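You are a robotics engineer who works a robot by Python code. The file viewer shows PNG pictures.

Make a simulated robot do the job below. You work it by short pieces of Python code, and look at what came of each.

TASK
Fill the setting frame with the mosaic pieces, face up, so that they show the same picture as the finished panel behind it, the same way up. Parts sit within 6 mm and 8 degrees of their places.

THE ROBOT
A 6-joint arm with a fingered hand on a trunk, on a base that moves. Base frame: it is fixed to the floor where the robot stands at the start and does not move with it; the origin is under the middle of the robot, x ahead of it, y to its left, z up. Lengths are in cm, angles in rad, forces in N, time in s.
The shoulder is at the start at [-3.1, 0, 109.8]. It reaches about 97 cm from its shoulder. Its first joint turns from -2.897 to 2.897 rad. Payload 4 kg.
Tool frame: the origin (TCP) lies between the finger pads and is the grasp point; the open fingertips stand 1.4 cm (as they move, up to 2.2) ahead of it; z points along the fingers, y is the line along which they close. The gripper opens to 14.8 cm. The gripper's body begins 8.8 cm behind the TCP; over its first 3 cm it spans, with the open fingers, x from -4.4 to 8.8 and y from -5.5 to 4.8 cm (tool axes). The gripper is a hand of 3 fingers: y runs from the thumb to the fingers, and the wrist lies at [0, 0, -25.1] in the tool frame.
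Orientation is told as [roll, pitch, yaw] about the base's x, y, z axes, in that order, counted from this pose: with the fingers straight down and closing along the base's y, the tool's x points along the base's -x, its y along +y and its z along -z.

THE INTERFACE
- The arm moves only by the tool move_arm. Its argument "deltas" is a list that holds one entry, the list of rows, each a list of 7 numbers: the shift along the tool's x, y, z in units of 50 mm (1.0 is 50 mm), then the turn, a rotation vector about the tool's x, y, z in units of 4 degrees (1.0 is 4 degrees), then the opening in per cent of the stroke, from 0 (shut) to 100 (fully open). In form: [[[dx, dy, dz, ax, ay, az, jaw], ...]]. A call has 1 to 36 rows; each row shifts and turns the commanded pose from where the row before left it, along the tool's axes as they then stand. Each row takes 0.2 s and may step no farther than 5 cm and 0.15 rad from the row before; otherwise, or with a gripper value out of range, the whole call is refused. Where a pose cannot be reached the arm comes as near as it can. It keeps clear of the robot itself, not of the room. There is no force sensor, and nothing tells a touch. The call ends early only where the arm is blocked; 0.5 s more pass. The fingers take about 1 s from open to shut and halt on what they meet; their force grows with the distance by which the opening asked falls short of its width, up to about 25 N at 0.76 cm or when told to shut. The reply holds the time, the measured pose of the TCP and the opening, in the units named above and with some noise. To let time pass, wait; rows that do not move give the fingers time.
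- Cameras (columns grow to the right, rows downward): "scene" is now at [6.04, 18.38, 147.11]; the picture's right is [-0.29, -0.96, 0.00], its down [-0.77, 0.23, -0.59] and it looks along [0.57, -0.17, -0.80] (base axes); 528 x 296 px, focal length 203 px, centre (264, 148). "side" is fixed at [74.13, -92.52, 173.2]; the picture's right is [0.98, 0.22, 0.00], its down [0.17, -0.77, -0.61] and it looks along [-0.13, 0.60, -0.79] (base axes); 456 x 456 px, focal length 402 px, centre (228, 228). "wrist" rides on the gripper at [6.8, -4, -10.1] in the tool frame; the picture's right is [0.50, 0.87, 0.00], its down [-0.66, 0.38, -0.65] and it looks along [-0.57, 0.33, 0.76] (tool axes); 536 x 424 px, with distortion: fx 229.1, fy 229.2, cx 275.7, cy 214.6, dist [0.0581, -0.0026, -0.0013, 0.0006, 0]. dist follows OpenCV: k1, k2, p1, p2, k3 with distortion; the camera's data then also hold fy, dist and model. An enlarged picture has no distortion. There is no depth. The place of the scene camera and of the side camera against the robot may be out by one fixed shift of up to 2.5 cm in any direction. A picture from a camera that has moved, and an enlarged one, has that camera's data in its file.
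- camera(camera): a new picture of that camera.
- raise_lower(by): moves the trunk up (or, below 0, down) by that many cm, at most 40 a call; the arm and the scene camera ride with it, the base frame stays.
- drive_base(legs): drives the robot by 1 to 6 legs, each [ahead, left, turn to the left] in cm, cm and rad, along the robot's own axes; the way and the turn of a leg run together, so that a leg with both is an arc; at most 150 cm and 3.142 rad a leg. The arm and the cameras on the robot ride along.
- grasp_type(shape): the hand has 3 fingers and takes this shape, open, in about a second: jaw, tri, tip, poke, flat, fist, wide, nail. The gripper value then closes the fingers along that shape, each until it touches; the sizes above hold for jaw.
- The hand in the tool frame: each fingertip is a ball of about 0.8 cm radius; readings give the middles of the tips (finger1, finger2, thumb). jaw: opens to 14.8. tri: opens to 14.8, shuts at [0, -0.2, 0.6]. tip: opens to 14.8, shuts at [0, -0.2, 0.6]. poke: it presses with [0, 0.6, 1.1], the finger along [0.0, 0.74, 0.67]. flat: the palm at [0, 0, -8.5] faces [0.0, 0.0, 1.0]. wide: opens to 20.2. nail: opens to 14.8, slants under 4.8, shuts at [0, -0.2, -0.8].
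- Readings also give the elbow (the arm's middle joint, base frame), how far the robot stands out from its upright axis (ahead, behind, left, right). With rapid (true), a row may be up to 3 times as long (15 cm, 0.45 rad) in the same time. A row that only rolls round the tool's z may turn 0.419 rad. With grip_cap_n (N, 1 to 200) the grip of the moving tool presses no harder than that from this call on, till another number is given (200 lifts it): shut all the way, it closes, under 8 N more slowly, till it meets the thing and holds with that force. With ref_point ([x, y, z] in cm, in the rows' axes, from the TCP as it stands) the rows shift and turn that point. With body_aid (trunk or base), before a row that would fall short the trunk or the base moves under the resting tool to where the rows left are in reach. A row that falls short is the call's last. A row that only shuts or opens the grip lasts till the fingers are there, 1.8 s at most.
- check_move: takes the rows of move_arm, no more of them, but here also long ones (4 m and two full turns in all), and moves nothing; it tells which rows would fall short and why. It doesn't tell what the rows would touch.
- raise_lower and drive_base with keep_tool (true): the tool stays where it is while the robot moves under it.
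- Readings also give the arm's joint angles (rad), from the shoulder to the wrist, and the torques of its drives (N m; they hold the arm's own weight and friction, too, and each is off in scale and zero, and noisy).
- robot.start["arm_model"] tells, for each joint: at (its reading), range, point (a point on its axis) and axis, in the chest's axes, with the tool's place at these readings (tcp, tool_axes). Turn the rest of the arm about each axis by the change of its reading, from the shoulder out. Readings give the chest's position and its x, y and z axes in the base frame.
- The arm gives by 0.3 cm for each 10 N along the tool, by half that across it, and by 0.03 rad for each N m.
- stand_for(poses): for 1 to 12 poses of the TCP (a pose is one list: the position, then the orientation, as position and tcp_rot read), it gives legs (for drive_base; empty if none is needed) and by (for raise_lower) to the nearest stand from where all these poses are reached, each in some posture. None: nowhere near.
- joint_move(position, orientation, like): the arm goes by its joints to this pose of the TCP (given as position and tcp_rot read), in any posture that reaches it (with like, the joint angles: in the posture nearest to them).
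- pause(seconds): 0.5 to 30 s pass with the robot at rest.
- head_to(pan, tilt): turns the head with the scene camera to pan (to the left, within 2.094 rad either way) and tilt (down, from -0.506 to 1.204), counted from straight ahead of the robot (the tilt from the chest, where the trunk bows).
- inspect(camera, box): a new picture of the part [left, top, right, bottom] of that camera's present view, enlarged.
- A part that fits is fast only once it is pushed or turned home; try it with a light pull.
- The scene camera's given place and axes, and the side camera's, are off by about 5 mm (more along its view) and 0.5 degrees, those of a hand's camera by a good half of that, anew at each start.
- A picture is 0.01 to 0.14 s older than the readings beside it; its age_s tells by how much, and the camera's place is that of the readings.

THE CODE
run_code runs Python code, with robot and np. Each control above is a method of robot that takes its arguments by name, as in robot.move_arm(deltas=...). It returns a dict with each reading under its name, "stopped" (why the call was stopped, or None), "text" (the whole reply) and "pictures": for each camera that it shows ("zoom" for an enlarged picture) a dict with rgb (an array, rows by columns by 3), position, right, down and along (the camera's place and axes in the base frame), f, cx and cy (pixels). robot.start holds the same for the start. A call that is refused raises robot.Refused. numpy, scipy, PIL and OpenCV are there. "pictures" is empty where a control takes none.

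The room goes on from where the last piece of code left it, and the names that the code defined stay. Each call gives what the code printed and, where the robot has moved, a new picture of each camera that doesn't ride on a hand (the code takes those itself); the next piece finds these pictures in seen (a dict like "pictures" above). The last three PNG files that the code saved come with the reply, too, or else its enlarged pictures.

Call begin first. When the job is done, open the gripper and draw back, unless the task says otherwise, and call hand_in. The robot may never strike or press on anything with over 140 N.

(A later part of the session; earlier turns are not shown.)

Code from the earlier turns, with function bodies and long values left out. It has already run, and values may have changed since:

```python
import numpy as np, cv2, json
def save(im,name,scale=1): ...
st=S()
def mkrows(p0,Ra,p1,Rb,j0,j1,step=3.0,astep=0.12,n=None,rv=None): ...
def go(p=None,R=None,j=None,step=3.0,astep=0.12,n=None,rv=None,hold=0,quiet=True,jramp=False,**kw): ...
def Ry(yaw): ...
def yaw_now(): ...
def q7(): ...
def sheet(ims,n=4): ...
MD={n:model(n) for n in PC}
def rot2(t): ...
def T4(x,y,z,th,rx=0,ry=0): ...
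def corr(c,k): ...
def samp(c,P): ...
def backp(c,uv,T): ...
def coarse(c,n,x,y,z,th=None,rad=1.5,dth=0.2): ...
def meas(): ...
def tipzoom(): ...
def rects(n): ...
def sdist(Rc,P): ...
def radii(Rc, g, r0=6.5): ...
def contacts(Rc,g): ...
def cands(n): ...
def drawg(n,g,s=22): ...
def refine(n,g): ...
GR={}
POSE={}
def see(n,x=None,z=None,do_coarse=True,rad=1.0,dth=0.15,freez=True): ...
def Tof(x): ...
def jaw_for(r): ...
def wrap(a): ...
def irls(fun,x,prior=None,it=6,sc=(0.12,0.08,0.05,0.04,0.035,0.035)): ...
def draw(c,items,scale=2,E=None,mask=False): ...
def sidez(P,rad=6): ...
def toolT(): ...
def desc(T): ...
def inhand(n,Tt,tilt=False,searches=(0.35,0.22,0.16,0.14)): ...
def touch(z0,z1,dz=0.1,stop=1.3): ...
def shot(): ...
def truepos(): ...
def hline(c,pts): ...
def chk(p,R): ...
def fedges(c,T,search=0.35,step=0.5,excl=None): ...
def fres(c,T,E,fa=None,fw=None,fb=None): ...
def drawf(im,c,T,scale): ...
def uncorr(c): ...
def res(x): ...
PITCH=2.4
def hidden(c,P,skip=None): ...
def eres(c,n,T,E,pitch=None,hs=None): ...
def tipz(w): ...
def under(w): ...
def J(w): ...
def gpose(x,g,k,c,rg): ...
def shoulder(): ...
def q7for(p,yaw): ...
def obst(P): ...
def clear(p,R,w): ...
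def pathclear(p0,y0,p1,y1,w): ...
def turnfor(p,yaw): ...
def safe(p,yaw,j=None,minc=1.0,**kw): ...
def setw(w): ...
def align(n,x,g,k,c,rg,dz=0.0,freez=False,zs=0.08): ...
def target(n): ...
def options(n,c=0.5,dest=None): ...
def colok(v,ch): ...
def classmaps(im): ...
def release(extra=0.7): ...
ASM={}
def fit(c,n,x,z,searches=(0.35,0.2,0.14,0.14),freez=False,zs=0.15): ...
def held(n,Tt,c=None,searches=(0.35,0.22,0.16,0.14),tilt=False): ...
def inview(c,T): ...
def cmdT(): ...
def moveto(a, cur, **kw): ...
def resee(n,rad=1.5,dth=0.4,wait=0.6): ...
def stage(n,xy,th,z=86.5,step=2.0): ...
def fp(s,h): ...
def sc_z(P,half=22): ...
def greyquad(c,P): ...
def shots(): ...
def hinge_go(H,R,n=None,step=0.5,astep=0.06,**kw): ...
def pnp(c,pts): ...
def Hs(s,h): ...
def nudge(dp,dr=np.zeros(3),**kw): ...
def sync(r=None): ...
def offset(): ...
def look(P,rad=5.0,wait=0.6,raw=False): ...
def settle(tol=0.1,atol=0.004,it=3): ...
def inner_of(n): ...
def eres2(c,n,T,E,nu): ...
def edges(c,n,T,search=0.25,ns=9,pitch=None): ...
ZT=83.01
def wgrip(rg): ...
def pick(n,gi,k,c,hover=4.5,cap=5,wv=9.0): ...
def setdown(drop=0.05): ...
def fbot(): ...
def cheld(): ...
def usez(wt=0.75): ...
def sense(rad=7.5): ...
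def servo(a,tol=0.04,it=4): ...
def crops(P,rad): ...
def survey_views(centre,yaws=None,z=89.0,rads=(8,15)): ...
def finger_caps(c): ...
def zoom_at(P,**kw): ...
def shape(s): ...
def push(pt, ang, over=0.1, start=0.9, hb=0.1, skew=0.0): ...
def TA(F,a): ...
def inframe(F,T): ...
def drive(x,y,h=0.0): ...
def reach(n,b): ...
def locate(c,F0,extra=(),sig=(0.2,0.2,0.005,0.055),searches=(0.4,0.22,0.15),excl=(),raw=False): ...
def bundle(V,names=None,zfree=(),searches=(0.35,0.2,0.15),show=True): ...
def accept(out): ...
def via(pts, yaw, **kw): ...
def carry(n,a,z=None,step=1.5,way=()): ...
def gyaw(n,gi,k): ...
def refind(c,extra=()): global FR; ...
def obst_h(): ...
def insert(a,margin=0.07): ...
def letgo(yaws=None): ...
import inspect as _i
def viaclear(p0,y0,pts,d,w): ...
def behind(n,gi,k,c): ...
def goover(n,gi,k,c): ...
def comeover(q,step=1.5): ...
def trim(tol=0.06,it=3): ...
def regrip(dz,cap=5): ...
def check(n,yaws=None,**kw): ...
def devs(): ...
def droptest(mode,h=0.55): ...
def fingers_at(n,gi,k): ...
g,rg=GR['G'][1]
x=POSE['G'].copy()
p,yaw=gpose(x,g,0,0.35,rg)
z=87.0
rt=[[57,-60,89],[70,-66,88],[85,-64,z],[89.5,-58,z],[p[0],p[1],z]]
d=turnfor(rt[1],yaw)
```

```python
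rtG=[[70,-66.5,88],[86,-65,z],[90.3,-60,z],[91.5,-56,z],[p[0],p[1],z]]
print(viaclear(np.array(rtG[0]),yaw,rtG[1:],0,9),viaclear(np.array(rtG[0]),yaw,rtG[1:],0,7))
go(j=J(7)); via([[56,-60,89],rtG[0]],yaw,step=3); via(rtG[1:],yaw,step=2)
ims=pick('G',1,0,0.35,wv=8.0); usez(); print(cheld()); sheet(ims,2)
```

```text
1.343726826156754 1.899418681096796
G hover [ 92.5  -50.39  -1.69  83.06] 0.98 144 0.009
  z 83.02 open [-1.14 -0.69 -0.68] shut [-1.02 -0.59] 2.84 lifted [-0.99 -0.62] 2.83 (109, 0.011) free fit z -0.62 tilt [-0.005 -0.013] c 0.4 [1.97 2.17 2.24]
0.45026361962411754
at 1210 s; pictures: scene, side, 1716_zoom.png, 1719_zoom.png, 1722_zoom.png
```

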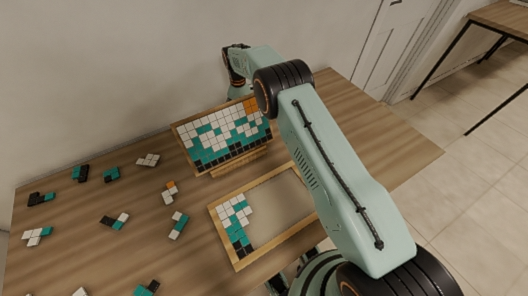

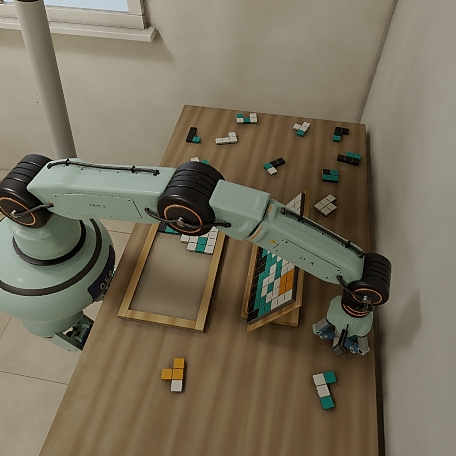

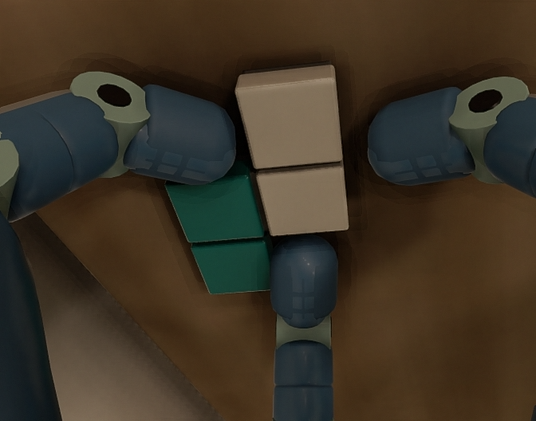

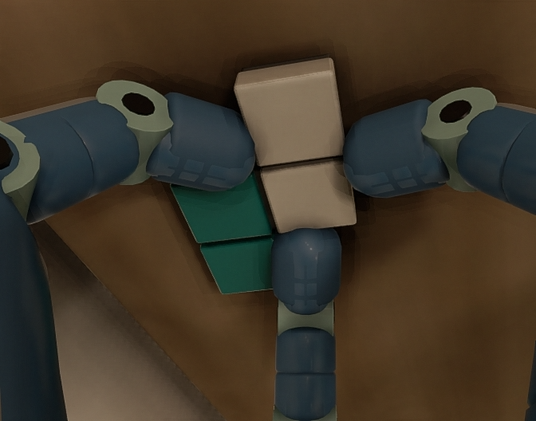

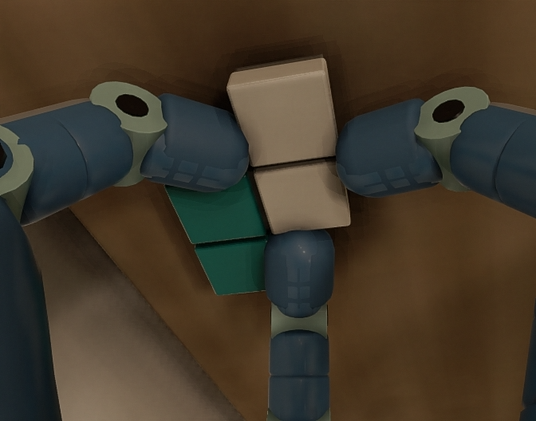

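```python
def hchk():
    T0=st.Tt.copy(); st.Tt,_=held(st.n,st.Tt); print('  hold',(st.Tt[:3,3]-T0[:3,3]).round(2),st.info,st.r['width'])
    if st.info[0]<35 or np.linalg.norm(st.Tt[:3,3]-T0[:3,3])>0.3: raise RuntimeError('hold changed')
z=85.3; go([st.p[0],st.p[1],z],step=0.5)
via([[91.5,-56,z],[90.3,-60,z],[86,-65,z],[70,-66.5,z],[58,-60,85.8]],yaw_now(),step=1.5); hchk()
a=np.r_[target('G')+[-0.07,0.05],0,1.3]
carry('G',a,way=[(50,-52),(47,-42)]); cur=insert(a); save(st.im,'a.png',1)
```

```text
hold [0.11 0.1  0.  ] (72, 0.039) 2.67
at [49.38, -49.7, 84.86] [-0.006, 0.001, -1.361] err [ 2.38 -7.7  -0.28] [0.004 0.005 1.257] w 2.75
at [49.33, -49.48, 84.98] [-0.011, 0.004, -1.412] err [  2.59 -15.28  -0.16] [0.015 0.002 2.435] w 2.75
Traceback (most recent call last):
  File "code79", line 71, in carry
    via([list(w)+[z]*(3-len(w)) for w in way]+[[Tw[0,3],Tw[1,3],z]],yaw,step=step,astep=0.1); settle(0.12,0.004)
                                                                                              ~~~~~~^^^^^^^^^^^^
  File "code68", line 25, in settle
    nudge(e*0.85,ea*0.85)
    ~~~~~^^^^^^^^^^^^^^^^
  File "code68", line 6, in nudge
    st.offs=[(p,o+np.array(dp)) for p,o in st.offs]; return _nudge(dp,dr,**kw)
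                                                            ~~~~~~^^^^^^^^^^^^
  File "code22", line 14, in nudge
    st.r=robot.move_arm(deltas=[[[float(v) for v in row]]+[[0,0,0,0,0,0,st.j]]*hold],**kw); return st.r
         ~~~~~~~~~~~~~~^^^^^^^^^^^^^^^^^^^^^^^^^^^^^^^^^^^^^^^^^^^^^^^^^^^^^^^^^^^^^^^^^^^
Refused: row 1 steps farther than a row can; nothing moved
at 1226 s; pictures: scene, side, 1731_zoom.png
```

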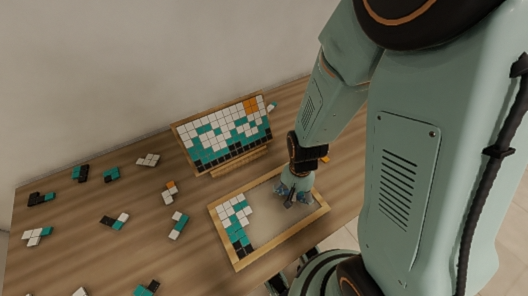

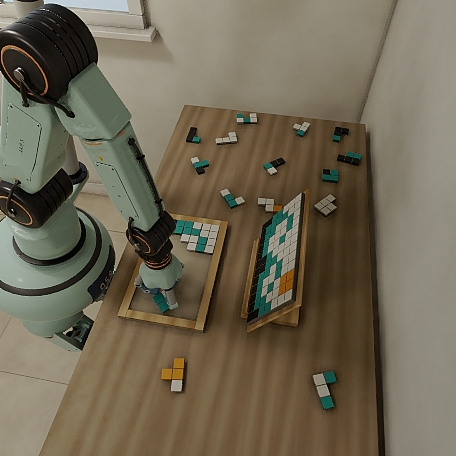

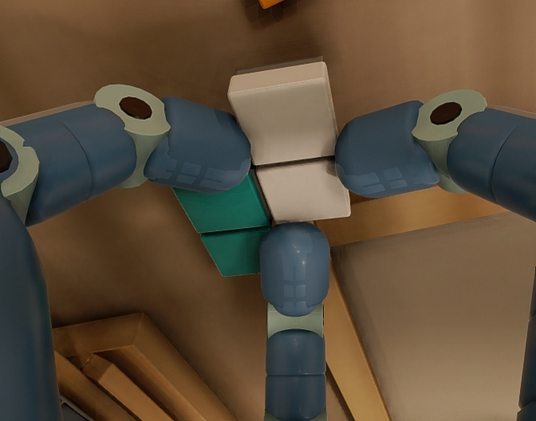

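```python
print(st.r['text'][:1500]); print(st.p, yaw_now())
```

```text
clock: 1226.4
position: [49.33, -49.48, 84.99]
tcp_rot: [-0.011, 0.004, -1.412]
width: 2.75
shape: nail
fingertips: [[1.68, 1.0, -0.82], [-1.88, 0.95, -0.79], [0.08, -2.29, -0.79]]
joint angles: [0.161, 0.229, 0.0, 2.56, 0.127, 0.213, -0.447]
joint torques: [-0.03, -9.1, -1.24, -2.68, -0.03, 0.19, 0.19]
elbow: [39.28, -46.94, 143.16]
trunk travel left (down, up): [-25.0, 6.7]
robot x, y, heading: [24.71, -45.16, -0.001]
stands out: [29.8, 29.3, 35.5, 26.0]
chest position: [18.86, -44.96, 110.36]
chest axes: [[0.988, -0.005, -0.1542], [0.0051, 1.0, 0.0], [0.1542, -0.0008, 0.988]]
head pan, tilt: [-0.497, 0.949]
[ 46.73598489 -34.19707915  85.14377017] 2.4365932488529305
at 1226 s; pictures: none, as the robot has not moved
```

```python
sync(); print(st.p,yaw_now())
print([ (j['range']) for j in robot.start['arm_model']['joints']] if 'joints' in robot.start['arm_model'] else robot.start['arm_model'].keys())
rows,_=mkrows(st.p,st.R,np.array([46.7,-34.2,85.14]),st.R,st.j,st.j,3,0.12,None,None); print(robot.check_move(deltas=[rows])['text'][:700])
c=look((cmdT()@st.Tt)[:3,3]); Tz,Twz=held('G',st.Tt,c,tilt=True,searches=(0.4,0.3,0.2,0.14)); print(st.info,Tz[:3,3].round(2),st.Tt[:3,3].round(2),desc(Twz)); save(draw(c,[('G',Twz)],2,c['E']),'a.png',1)
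```

```text
[ 49.33 -49.48  84.99] -1.4120000000000001
dict_keys(['at', 'range', 'point', 'axis', 'slides', 'tcp', 'tool_axes'])
would fall short: row 1, 2, 3, 4 (row 1: joint 3 at its end (1 is at the shoulder); short by 1.8 cm and 0.0 rad; the last pose is in reach with the trunk moved by -5.0 cm; with body_aid the robot looks for a place from which the rows are in reach)
fingertips at the last pose, as now bent (base frame): [[47.4, -32.4, 86.1], [48.0, -36.0, 85.9], [44.4, -34.6, 86.0]]
(95, 0.009) [-1.11 -0.54 -0.25] [-0.92 -0.5  -0.64] [ 48.978 -50.66   85.242   2.446   0.134  -0.047]
at 1227 s; pictures: scene, side, a.png
```

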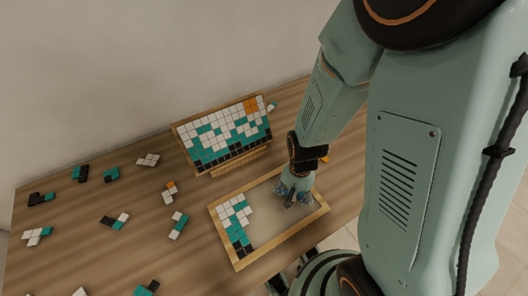

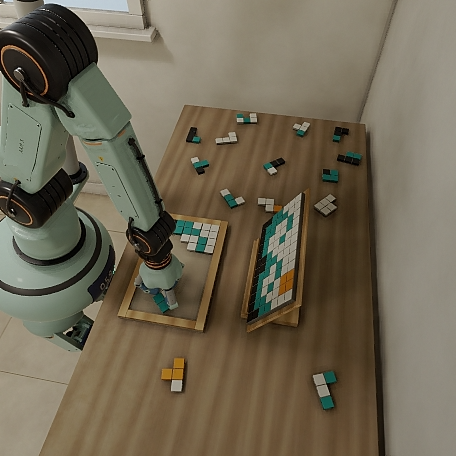

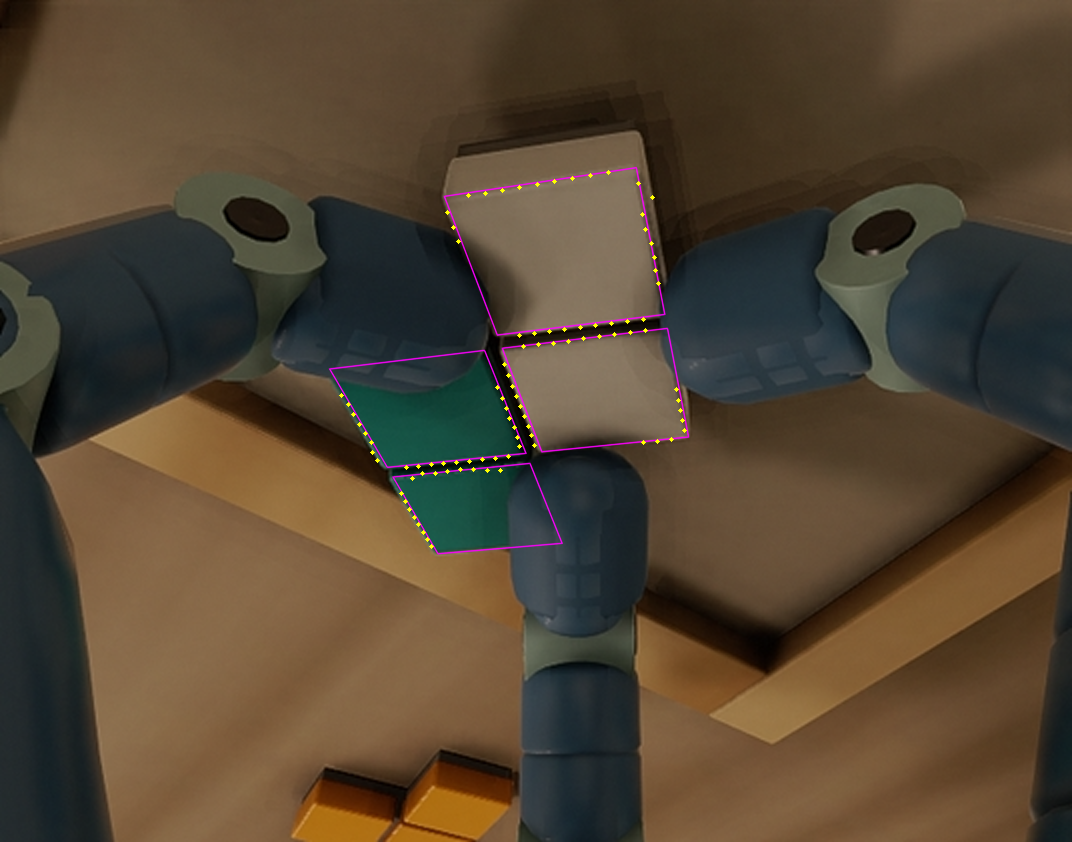

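```python
go([51.5,-47.5,84.9],step=0.6); go([51.5,-47.5,83.55],step=0.3)
go(j=J(4.0),hold=2); T=cmdT()@Tz; d=desc(T); go(st.p+[0,0,2.5],step=0.6); st.n=None; go(j=J(9))
c=look([d[0],d[1],83.88],rad=6); sc,y=coarse(c,'G',d[0],d[1],83.88,d[3],rad=1.2); x,E,e=fit(c,'G',y,83.88,freez=True,zs=0.1); print(sc,x,len(E),e); POSE['G']=x; save(draw(c,[('G',Tof(x))],1.5,E),'a.png',1)
```

```text
0.8907616 [ 51.07639748 -48.57317893   2.44187129  83.84367726] 144 0.008337927518048547
at 1234 s; pictures: scene, side, a.png
```

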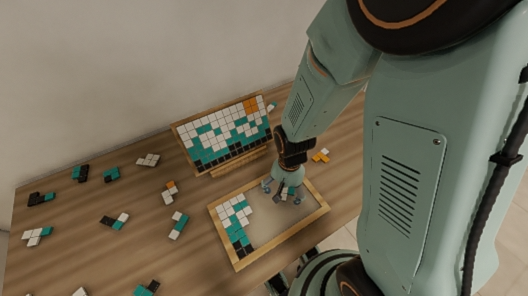

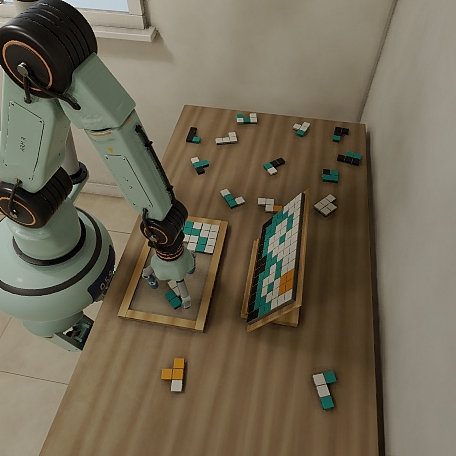

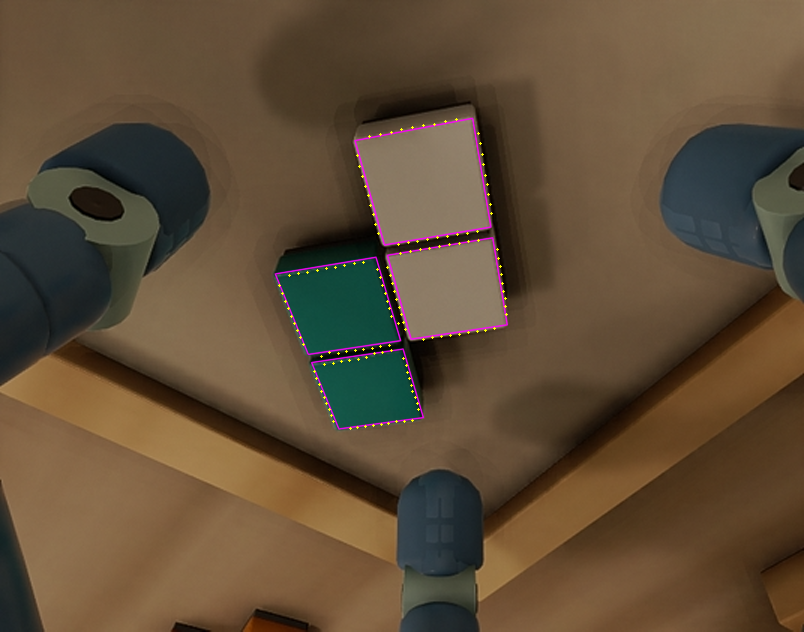

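```python
src=_i.getsource(clear).replace("if L>72.2: return -9","if L>72.2: return -9\n    if L<28.3: return -8"); exec(src)
ZP={'G':83.86}
src=_i.getsource(pick).replace("x[3]=ZT","x[3]=ZP.get(n,ZT)"); PICKSRC=src; exec(src)
src=_i.getsource(go).replace("    return r","    if np.linalg.norm(e)>1.0 or np.linalg.norm(ea)>0.08: sync(r); raise RuntimeError('fell short')\n    return r"); GOSRC=src; exec(src)
g,rg=GR['H'][0]; x=POSE['H'].copy(); x[3]=ZT; p,yaw=gpose(x,g,0,0.25,rg); print(p,yaw)
go(st.p+[0,0,2]); via([[57,-58,89],[62,-68,89]],yaw,step=3); via([[84,-66,87.5],p+[0,0,4.5]],yaw,step=3)
ims=pick('H',0,0,0.22); usez(); print(cheld())
```

```text
[ 88.24267347 -61.95238813  82.21      ] -2.974869547972304
H hover [ 89.01 -62.84   0.43  82.92] 0.79 144 0.006
  z 82.92 open [ 0.67  1.38 -0.84] shut [0.62 1.38] 2.82 lifted [0.63 1.37] 2.82 (118, 0.005) free fit z -0.84 tilt [-0.008  0.011] c 0.22 [2.16 2.08 2.15]
0.21640216458325234
at 1254 s; pictures: scene, side, 1769_zoom.png, 1772_zoom.png, 1775_zoom.png
```

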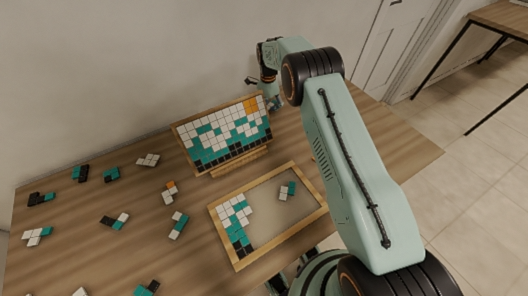

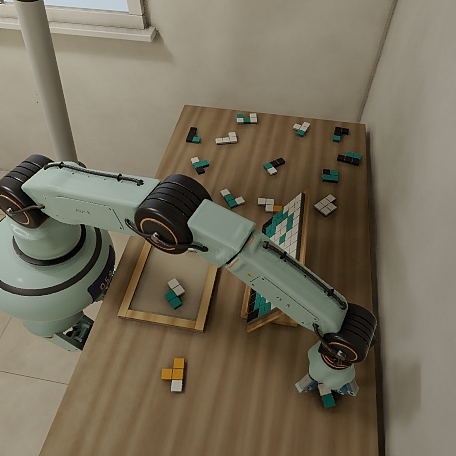

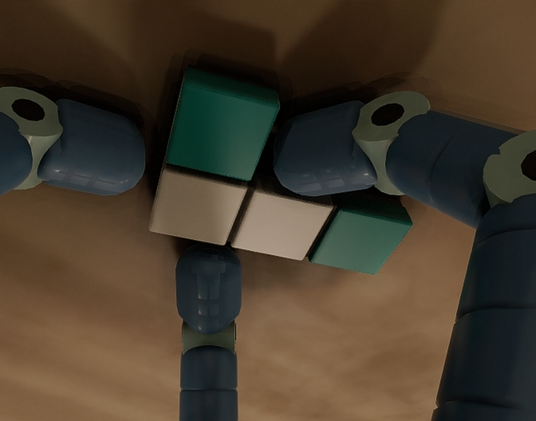

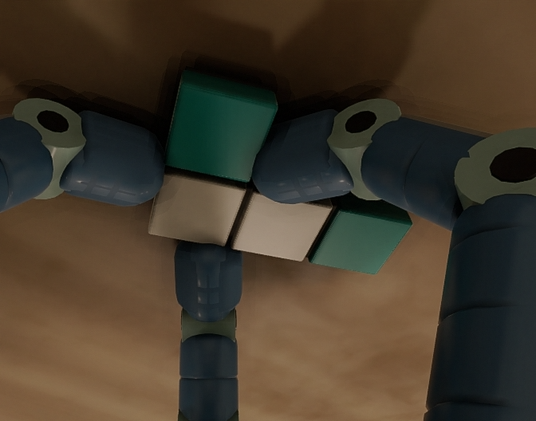

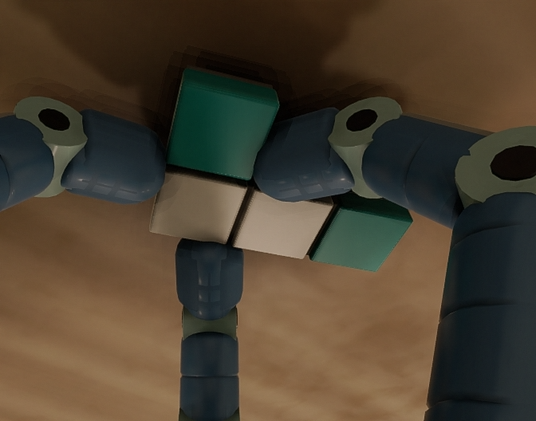

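```python
z=85.2; go([st.p[0],st.p[1],z],step=0.5)
via([[84,-66,z],[66,-68,z],[56,-65,z]],yaw_now(),step=1.5); hchk()
stage('H',(47,-64),0.04,z=85.2,step=1.5); print(POSE['H'])
go(j=J(9)); safe([55,-48,92],yaw_now(),step=3)
drive(15.0,-45.15)
```

```text
hold [ 0.02 -0.01 -0.  ] (108, 0.013) 2.77
  carried [0.01 0.   0.  ] (114, 0.015) 2.77 [[1.87, 1.08, -0.79], [-1.72, 0.96, -0.89], [0.01, -2.18, -0.9]]
[ 47.00722494 -64.00239045   0.04585862  83.01      ]
base [15.34, -44.75, -0.003] None [45.41, -47.96, 91.84] [9.28, -44.99, 110.32]
at 1275 s; pictures: scene, side, 1782_zoom.png, 1788_zoom.png
```

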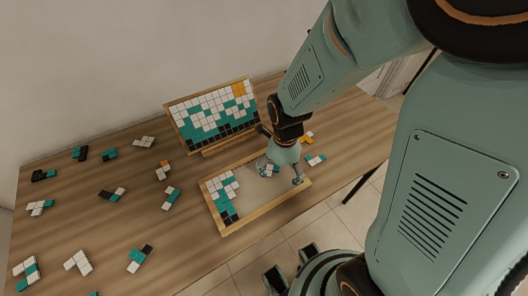

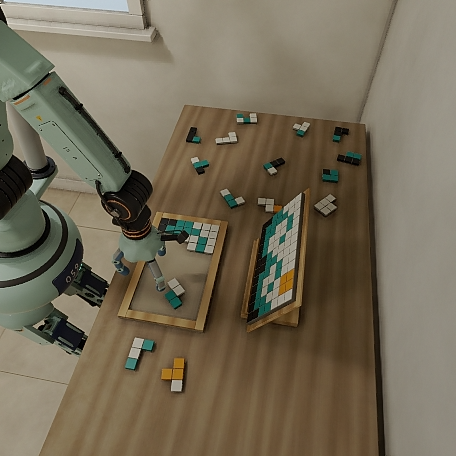

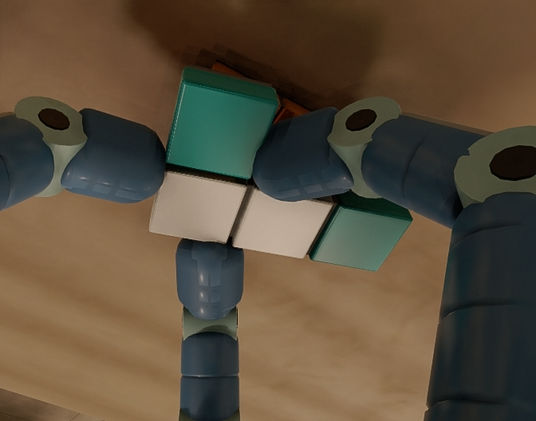

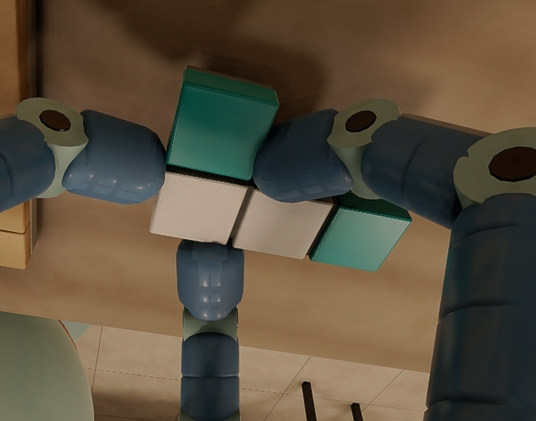

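```python
safe([50,-42,90],np.pi,J(14),step=3); settle()
c=look([49,-40,83.6],rad=15,raw=True); Fn=refind(c,[('G',Tof(POSE['G']))]); save(drawf(draw(c,[(m,TA(st.F,a)) for m,a in ASM.items()],1.7),c,Tof(st.F),1.7),'a.png',1)
options('G',0.22); print(fingers_at('G',1,1))
```

```text
frame [ 0.004 -0.056 -0.    -0.072] (295, 164, 0.01, 'dz -0.07 sd 0.01')
G 0 0 pick q7 -1.4 clr 9.3/9.2 reach 38.8 cam -166 | place q7 1.5 clr 13.3 looks -124
G 0 1 pick q7 2.8 clr 9.3/9.2 reach 38.8 cam -46 | place q7 -0.6 clr 13.3 looks -4
G 0 2 pick q7 0.7 clr 9.3/9.2 reach 38.8 cam 73 | place q7 -2.7 clr 13.3 looks 115
G 1 0 pick q7 -0.3 clr 10.3/10.3 reach 39.4 cam 133 | place q7 2.5 clr 12.0 looks 175
G 1 1 pick q7 -2.4 clr 10.3/10.3 reach 39.4 cam -106 | place q7 0.4 clr 14.6 looks -64
G 1 2 pick q7 1.8 clr 8.7/10.3 reach 39.4 cam 13 | place q7 -1.7 clr 14.6 looks 55
[[-1.8, -0.9], [1.8, 0.6], [1.4, -3.3]]
at 1278 s; pictures: scene, side, a.png
```

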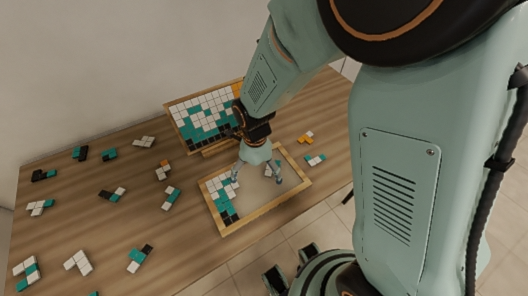

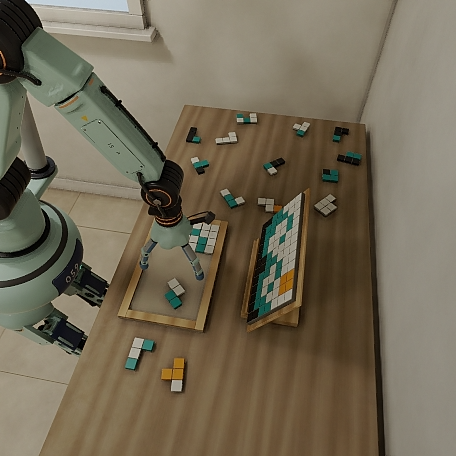

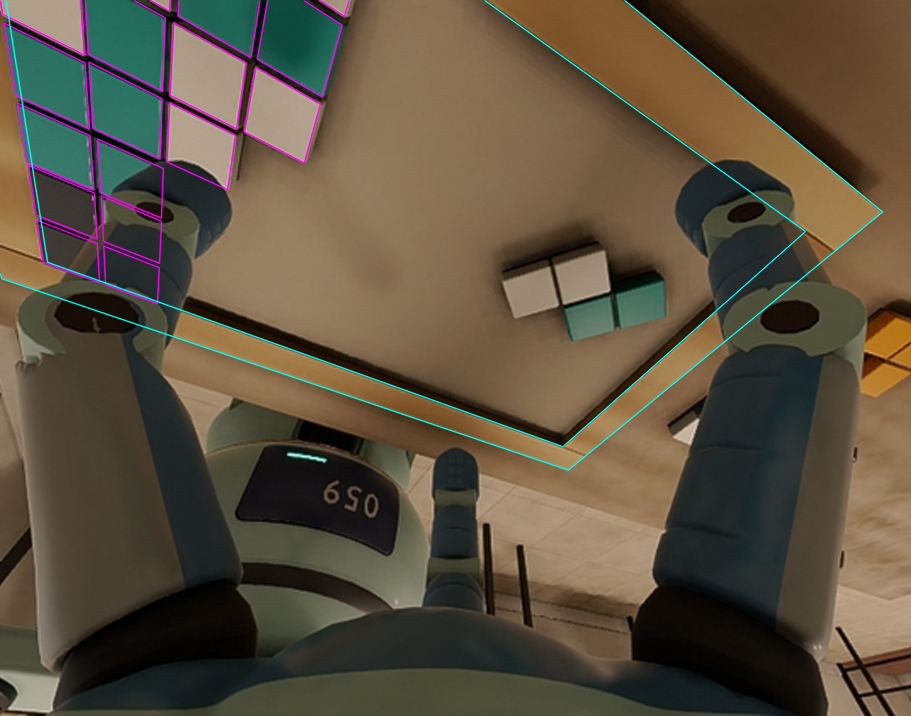

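```python
print(fingers_at('G',1,2))
ims=pick('G',1,2,0.2); usez(); print(cheld())
a=np.r_[target('G')+[-0.07,0.02],0,1.3]
carry('G',a); cur=insert(a); trim(); save(st.im,'a.png',1)
```

```text
[[1.4, -3.3], [-1.8, -0.9], [1.8, 0.6]]
at [51.81, -47.09, 87.87] [0.002, 0.0, 2.845] err [0.31 0.25 0.36] [-0.002  0.001 -0.002] w 9.94
G hover [ 50.93 -48.46   2.44  83.71] 0.88 144 0.01
  z 83.88 open [-0.03  1.35 -0.88] shut [-0.22  1.21] 2.83 lifted [-0.21  1.2 ] 2.83 (111, 0.007) free fit z -1.02 tilt [ 0.011 -0.023] c 0.16 [2.12 2.16 2.22]
0.051915641318446615
  carried [ 0.06 -0.02  0.  ] (109, 0.014) 2.78
  off [-0.085 -0.034  0.004 -0.104] hand [-0.04  0.02  0.01] (109, 0.011, 'fz -0.11', array([ 0.022, -0.017])) (89, 296, 0.015, 'dz -0.02 sd 0.01')
  off [-0.021  0.018  0.007 -0.012] hand [-0.03  0.02  0.01] (109, 0.012, 'fz -0.12', array([ 0.02 , -0.014])) (89, 292, 0.013, 'dz -0.03 sd 0.01')
  down to 1.02 c 0.05
  in [ 0.035 -0.018 -0.006 -0.029] hand [-0.03  0.01  0.02] (111, 0.017, 'fz -0.12', array([ 0.017, -0.011])) (88, 292, 0.013, 'dz 0.04 sd 0.01')
at 1308 s; pictures: scene, side, a.png
```

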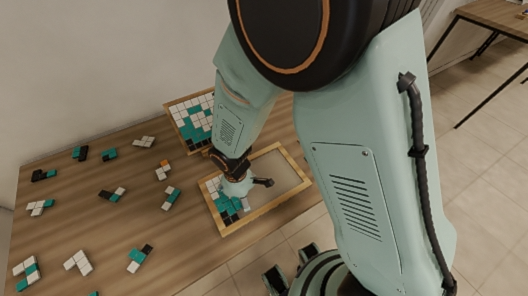

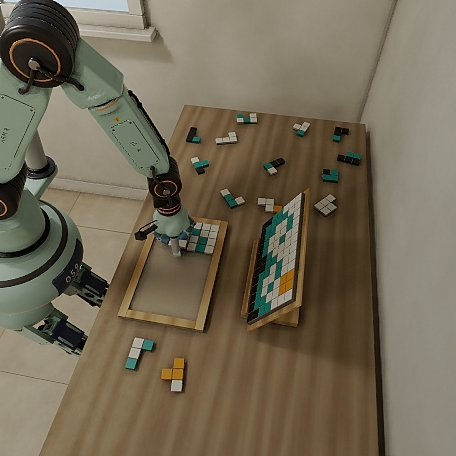

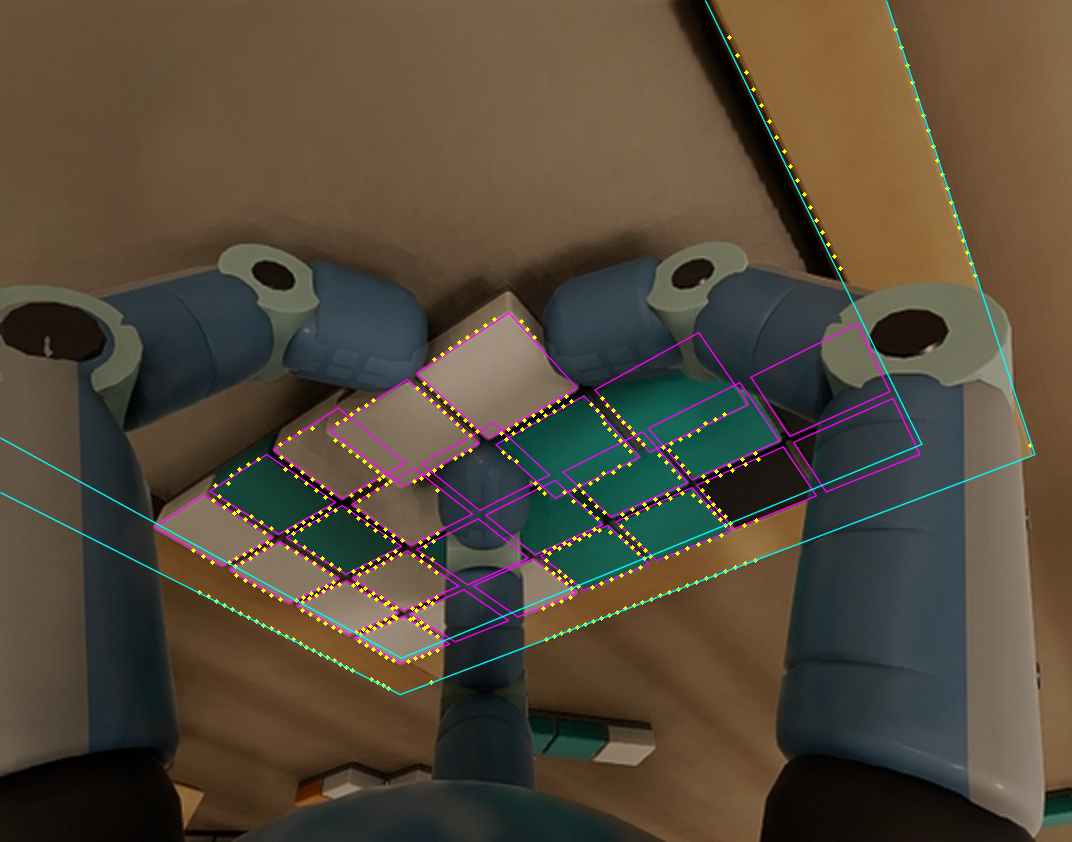

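```python
st.a2=st.a2+[-0.03,-0.14,0,0]; trim(); out=letgo(); devs()
```

```text
trim [-0.024 -0.006 -0.001  0.036] hand [-0.02  0.01  0.01] (110, 0.022, 'fz -0.12', array([ 0.018, -0.012]))
   G dev [-0.09 -0.38] 0.006 moved [ 0.03 -0.26] cell heights [-0.01 -0.01  0.    0.  ] sd [0.01 0.01 0.01] 384
{'T': (-0.02, 0.05, -0.01), 'J': (0.02, 0.06, -0.01), 'F': (-0.1, 0.08, 0.0), 'E': (-0.03, 0.2, 0.0), 'I': (0.01, 0.1, -0.02), 'G': (-0.09, -0.38, 0.01)}
at 1321 s; pictures: scene, side, 1853_zoom.png, 1857_zoom.png, 1858_zoom.png
```

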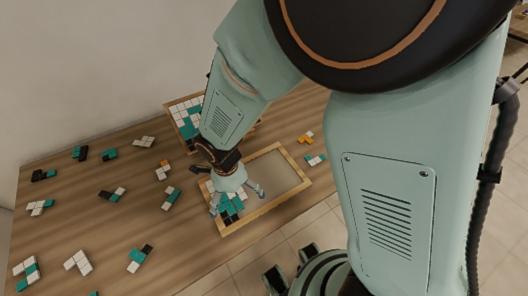

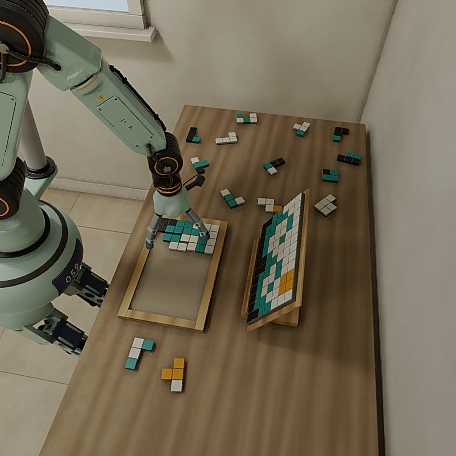

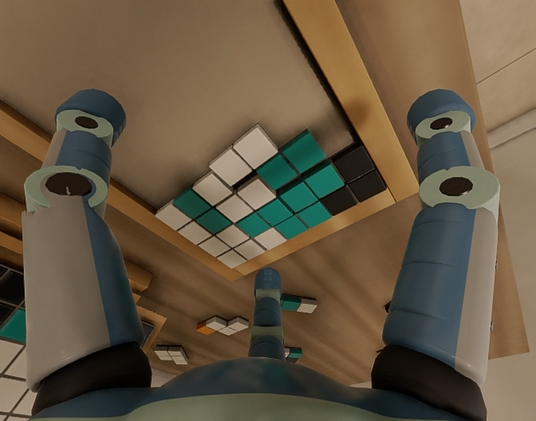

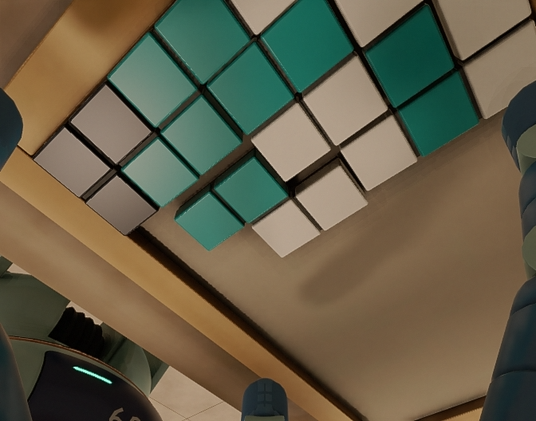

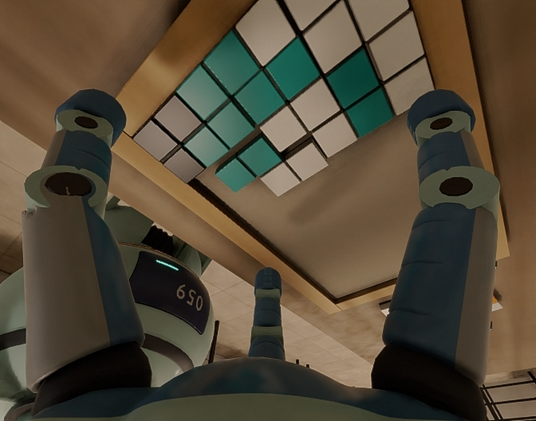

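```python
def shove(n,row,col,dirn,to=0.05,start=None,survey=True,**kw):
    ang={'+y':np.pi/2,'-y':-np.pi/2,'+x':0.0,'-x':np.pi}[dirn]; d=np.array([np.cos(ang),np.sin(ang)]).round(6)
    ctr=np.array([(3-row)*PITCH,(5.5-col)*PITCH]); dev=ASM[n][:2]-target(n); lat=dev-d*(dev@d)
    pt=ctr+lat-d*1.11+d*to; 
    if start is None: start=max(0.0,to-dev@d)+0.65
    push(pt,ang,over=0.04,start=start,**kw); ASM[n][:2]=target(n)+lat+d*max(to,dev@d)
    if survey: shape('nail'); check(n); devs()
shove('G',3.9,3,'+y',0.08)
```

```text
push: thumb 0.02 -> [0.05, 0.02, 0.55] dq [-0.2  0.5 -0.1] (123, 283, 0.013, 'dz -0.01 sd 0.01')
   G dev [-0.15  0.18] 0.011 moved [-0.06  0.1 ] cell heights [-0.05 -0.03 -0.01  0.  ] sd [0.01 0.01 0.01] 344
{'T': (-0.02, 0.03, -0.01), 'J': (0.01, 0.06, -0.01), 'F': (-0.1, 0.06, 0.01), 'E': (-0.02, 0.2, -0.0), 'I': (0.02, 0.11, -0.02), 'G': (-0.15, 0.18, 0.01)}
at 1352 s; pictures: scene, side, 1886_zoom.png, 1890_zoom.png, 1891_zoom.png
```

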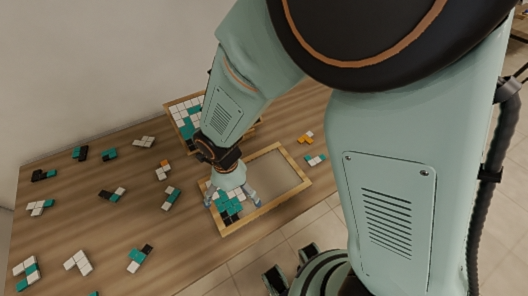

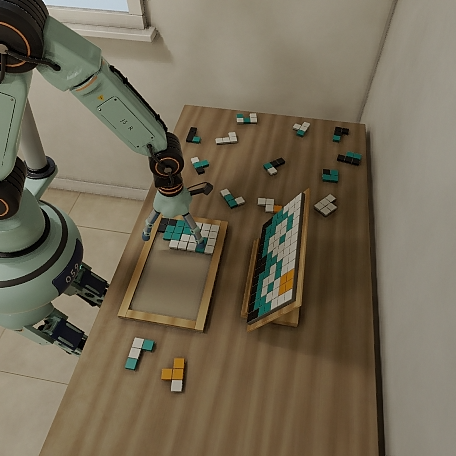

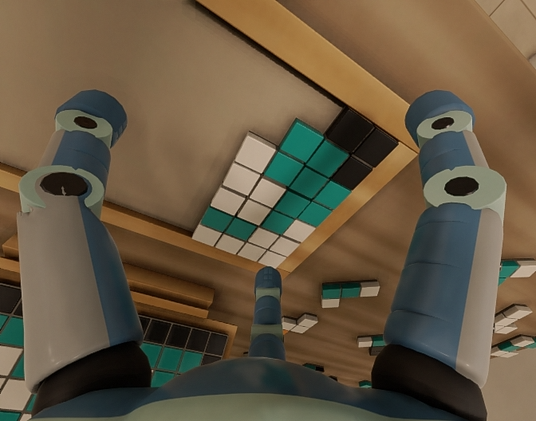

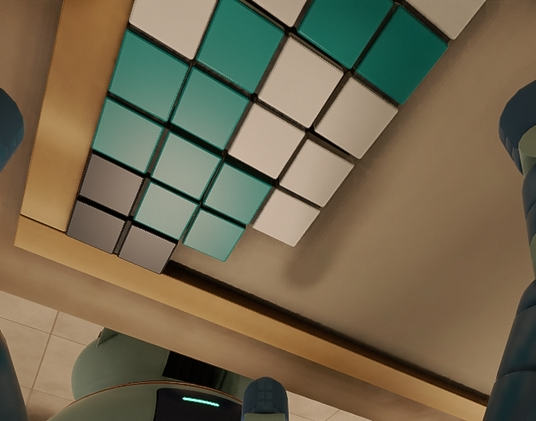

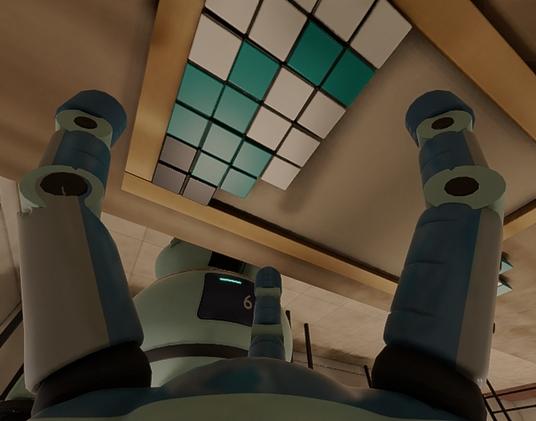

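```python
shove('G',4,2.95,'+x',0.03)
options('H',0.22)
```

```text
push: thumb -0.09 -> [0.01, -0.09, 0.54] dq [-0.3 -0.3 -0.1] (179, 240, 0.012, 'dz -0.03 sd 0.01')
   I dev [0.1  0.08] -0.001 moved [ 0.09 -0.02] cell heights [0. 0. 0. 0.] sd [0.01 0.01 0.  ] 361
   G dev [0.13 0.14] 0.024 moved [ 0.1  -0.04] cell heights [ 0.   -0.    0.01  0.01] sd [0.01 0.01 0.01] 384
{'T': (-0.04, 0.05, -0.02), 'J': (0.01, 0.06, -0.01), 'F': (-0.11, 0.08, 0.0), 'E': (0.01, 0.17, 0.01), 'I': (0.1, 0.08, -0.0), 'G': (0.13, 0.14, 0.02)}
H 0 0 pick q7 1.3 clr 13.6/15.9 reach 38.7 cam 17 | place q7 2.0 clr 10.3 looks -162
H 0 1 pick q7 -0.8 clr 18.2/17.9 reach 38.7 cam 137 | place q7 -0.1 clr 11.8 looks -42
H 0 2 pick q7 -2.9 clr 18.2/17.9 reach 38.7 cam -102 | place q7 -2.2 clr 11.8 looks 77
at 1379 s; pictures: scene, side, 1918_zoom.png, 1922_zoom.png, 1923_zoom.png
```

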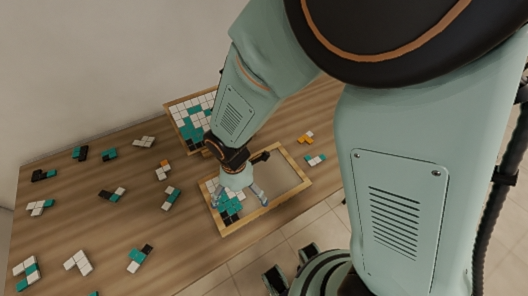

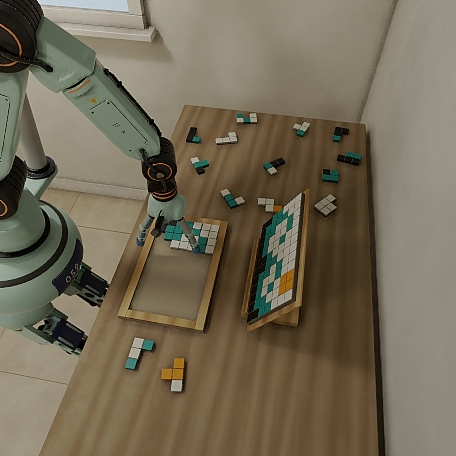

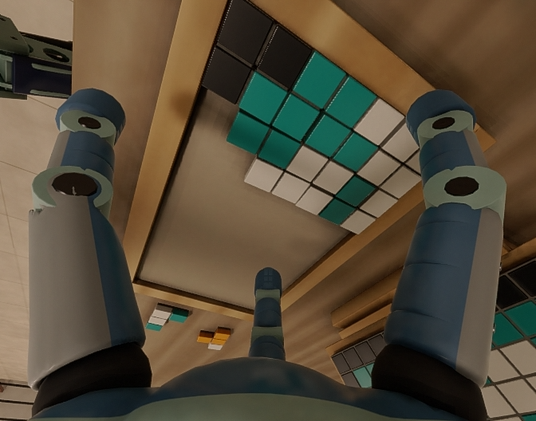

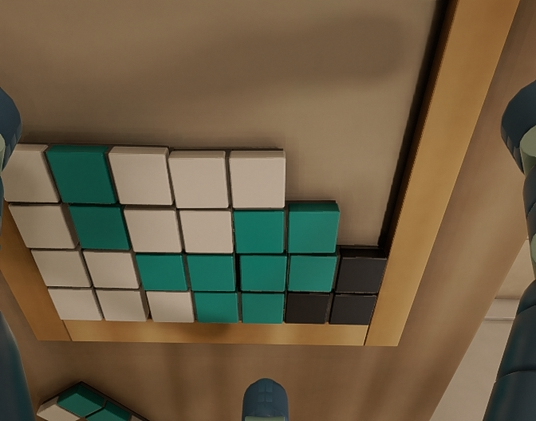

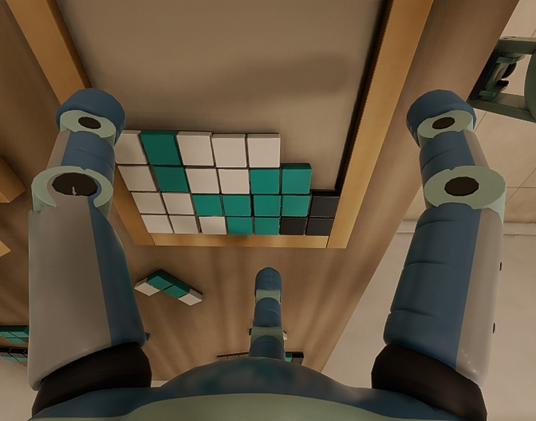

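```python
def place(n,off,way=(),z=None):
    a=np.r_[target(n)+off,0,1.3]; carry(n,a,way=way,z=z); insert(a); trim(); save(st.im,'a.png',1)
safe([48,-50,90],yaw_now(),J(9),step=3)
ims=pick('H',0,1,0.25); usez(); print(cheld())
place('H',[0.0,0.08]); print(np.array(st.r['fingertips']), st.r['joint torques'])
```

```text
H hover [ 47.21 -64.16   0.04  82.89] 1.0 144 0.006
  z 83.0 open [-1.56 -0.11 -0.79] shut [-1.53 -0.19] 2.8 lifted [-1.52 -0.21] 2.79 (118, 0.009) free fit z -0.78 tilt [-0.017  0.02 ] c 0.29 [2.17 2.05 2.22]
0.29600916857452697
  carried [0.01 0.01 0.  ] (118, 0.014) 2.78
  off [-0.15   0.063  0.005  0.074] hand [ 0.01 -0.01 -0.  ] (121, 0.015, 'fz -0.01', array([-0.012,  0.019])) (142, 151, 0.008, 'dz -0.04 sd 0.01')
  off [ 0.016 -0.04  -0.004 -0.063] hand [ 0.01 -0.01 -0.  ] (121, 0.015, 'fz -0.00', array([-0.021,  0.023])) (139, 151, 0.012, 'dz -0.06 sd 0.01')
  down to 0.81 c 0.26
  in [ 0.001  0.045 -0.004  0.134] hand [ 0.01 -0.01 -0.01] (121, 0.016, 'fz 0.01', array([-0.021,  0.022])) (138, 149, 0.011, 'dz -0.05 sd 0.01')
  trim [-0.045 -0.038  0.004 -0.059] hand [ 0.01 -0.01 -0.  ] (121, 0.019, 'fz 0.01', array([-0.022,  0.025]))
[[ 1.92  1.13 -0.81]
 [-1.78  1.01 -0.81]
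 [ 0.03 -2.22 -0.87]] [-0.68, -11.66, -1.23, -3.36, -0.05, 0.21, 0.22]
at 1412 s; pictures: scene, side, a.png
```

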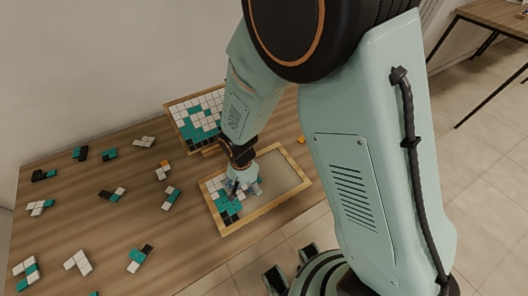

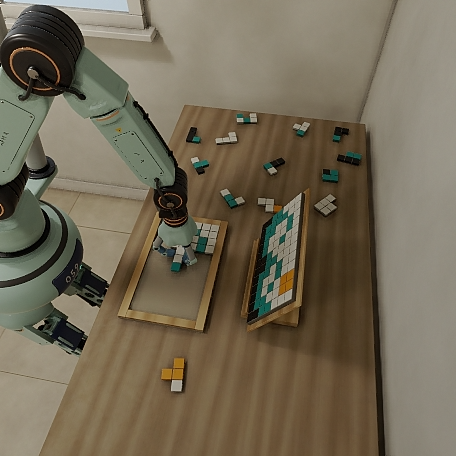

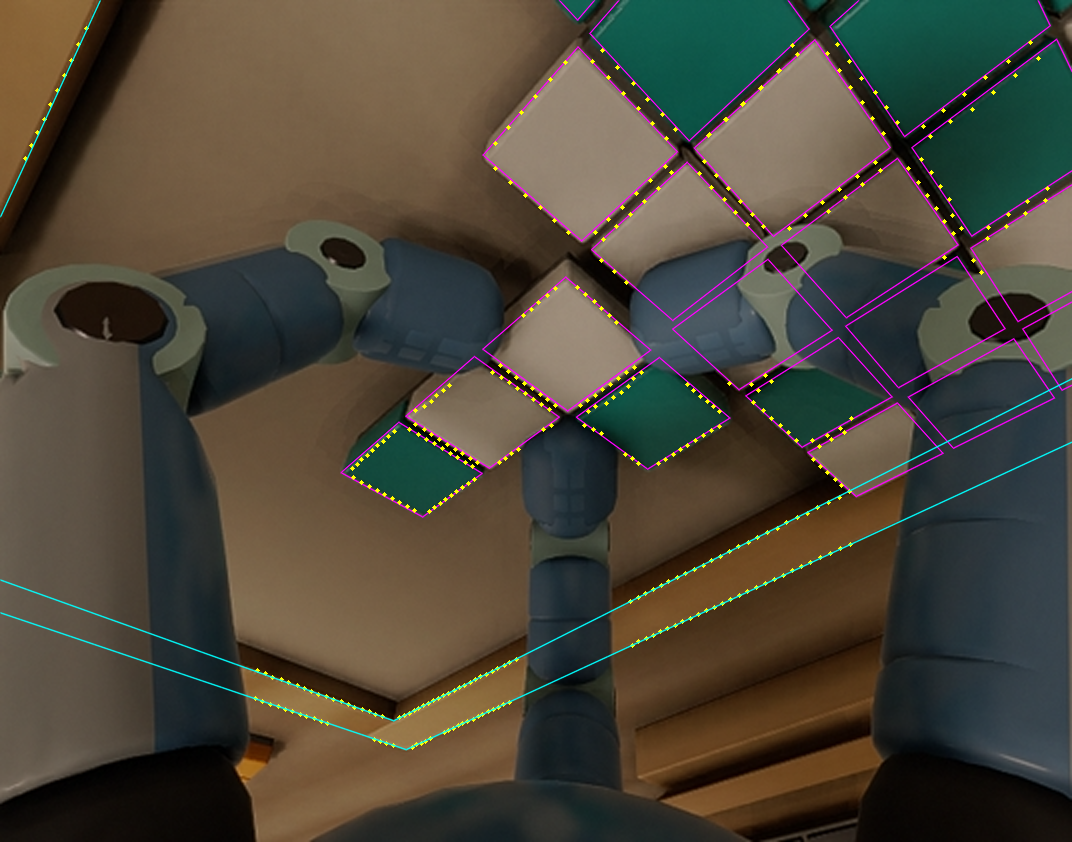

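```python
def letgo(yaws=None):
    n=st.n; ASM[n]=st.cur[:3].copy(); F0=st.F.copy(); release(); st.n=None
    c=look(TA(F0,ASM[n])[:3,3],rad=7.5); st.rim=c['rgb']
    try:
        a=ASM.pop(n); F=locate(c,F0.copy(),[(n,TA(F0,a))]); ASM[n]=a; T=TA(F,a); d=desc(T)
        x,E,e=fit(c,n,np.array([d[0],d[1],d[3]]),d[2]); q=rot2(-F[2])@(x[:2]-F[:2]); print('  after opening: shift',(q-a[:2]).round(2),round(x[2]-F[2]-a[2],3),len(E),round(e,3),'frame',(F-F0).round(2),'tool y',(rot2(-F[2])@st.R[:2,1]).round(2))
    except Exception as ex: ASM[n]=a; print('nofit',ex)
    go(st.p+[0,0,2.5],step=0.6)
    V=survey_views(target(n),yaws); st.V=V; out=bundle(V,zfree=n); st.out=out
    if np.linalg.norm(out[n][0][:2]-ASM[n][:2])>0.15 : ASM[n]=out[n][0][:3].copy(); out=bundle(V,zfree=n); st.out=out
    zc=np.array([(T4(0,0,out[n][0][3],out[n][0][2],*out[n][0][4:6])@np.r_[xy*PITCH,0,1])[2] for xy in MD[n]['xy']])
    if np.abs(zc).max()<0.2: accept(out)
    else: print('NOT FLAT?')
    devs(); return out
out=letgo(); save(st.rim,'a.png',1.5)
```

```text
after opening: shift [ 0.12 -0.  ] 0.004 128 0.017 frame [ 0.    0.    0.   -0.01] tool y [0.96 0.27]
   H dev [ 0.09 -0.  ] 0.008 moved [ 0.14 -0.04] cell heights [-0.02  0.   -0.02 -0.04] sd [0.01 0.01 0.01] 384
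{'T': (-0.04, 0.04, -0.01), 'J': (-0.01, 0.03, -0.01), 'F': (-0.13, 0.05, 0.0), 'E': (0.0, 0.15, 0.01), 'I': (0.1, 0.07, 0.0), 'G': (0.14, 0.11, 0.02), 'H': (0.09, -0.0, 0.01)}
at 1424 s; pictures: scene, side, a.png
```

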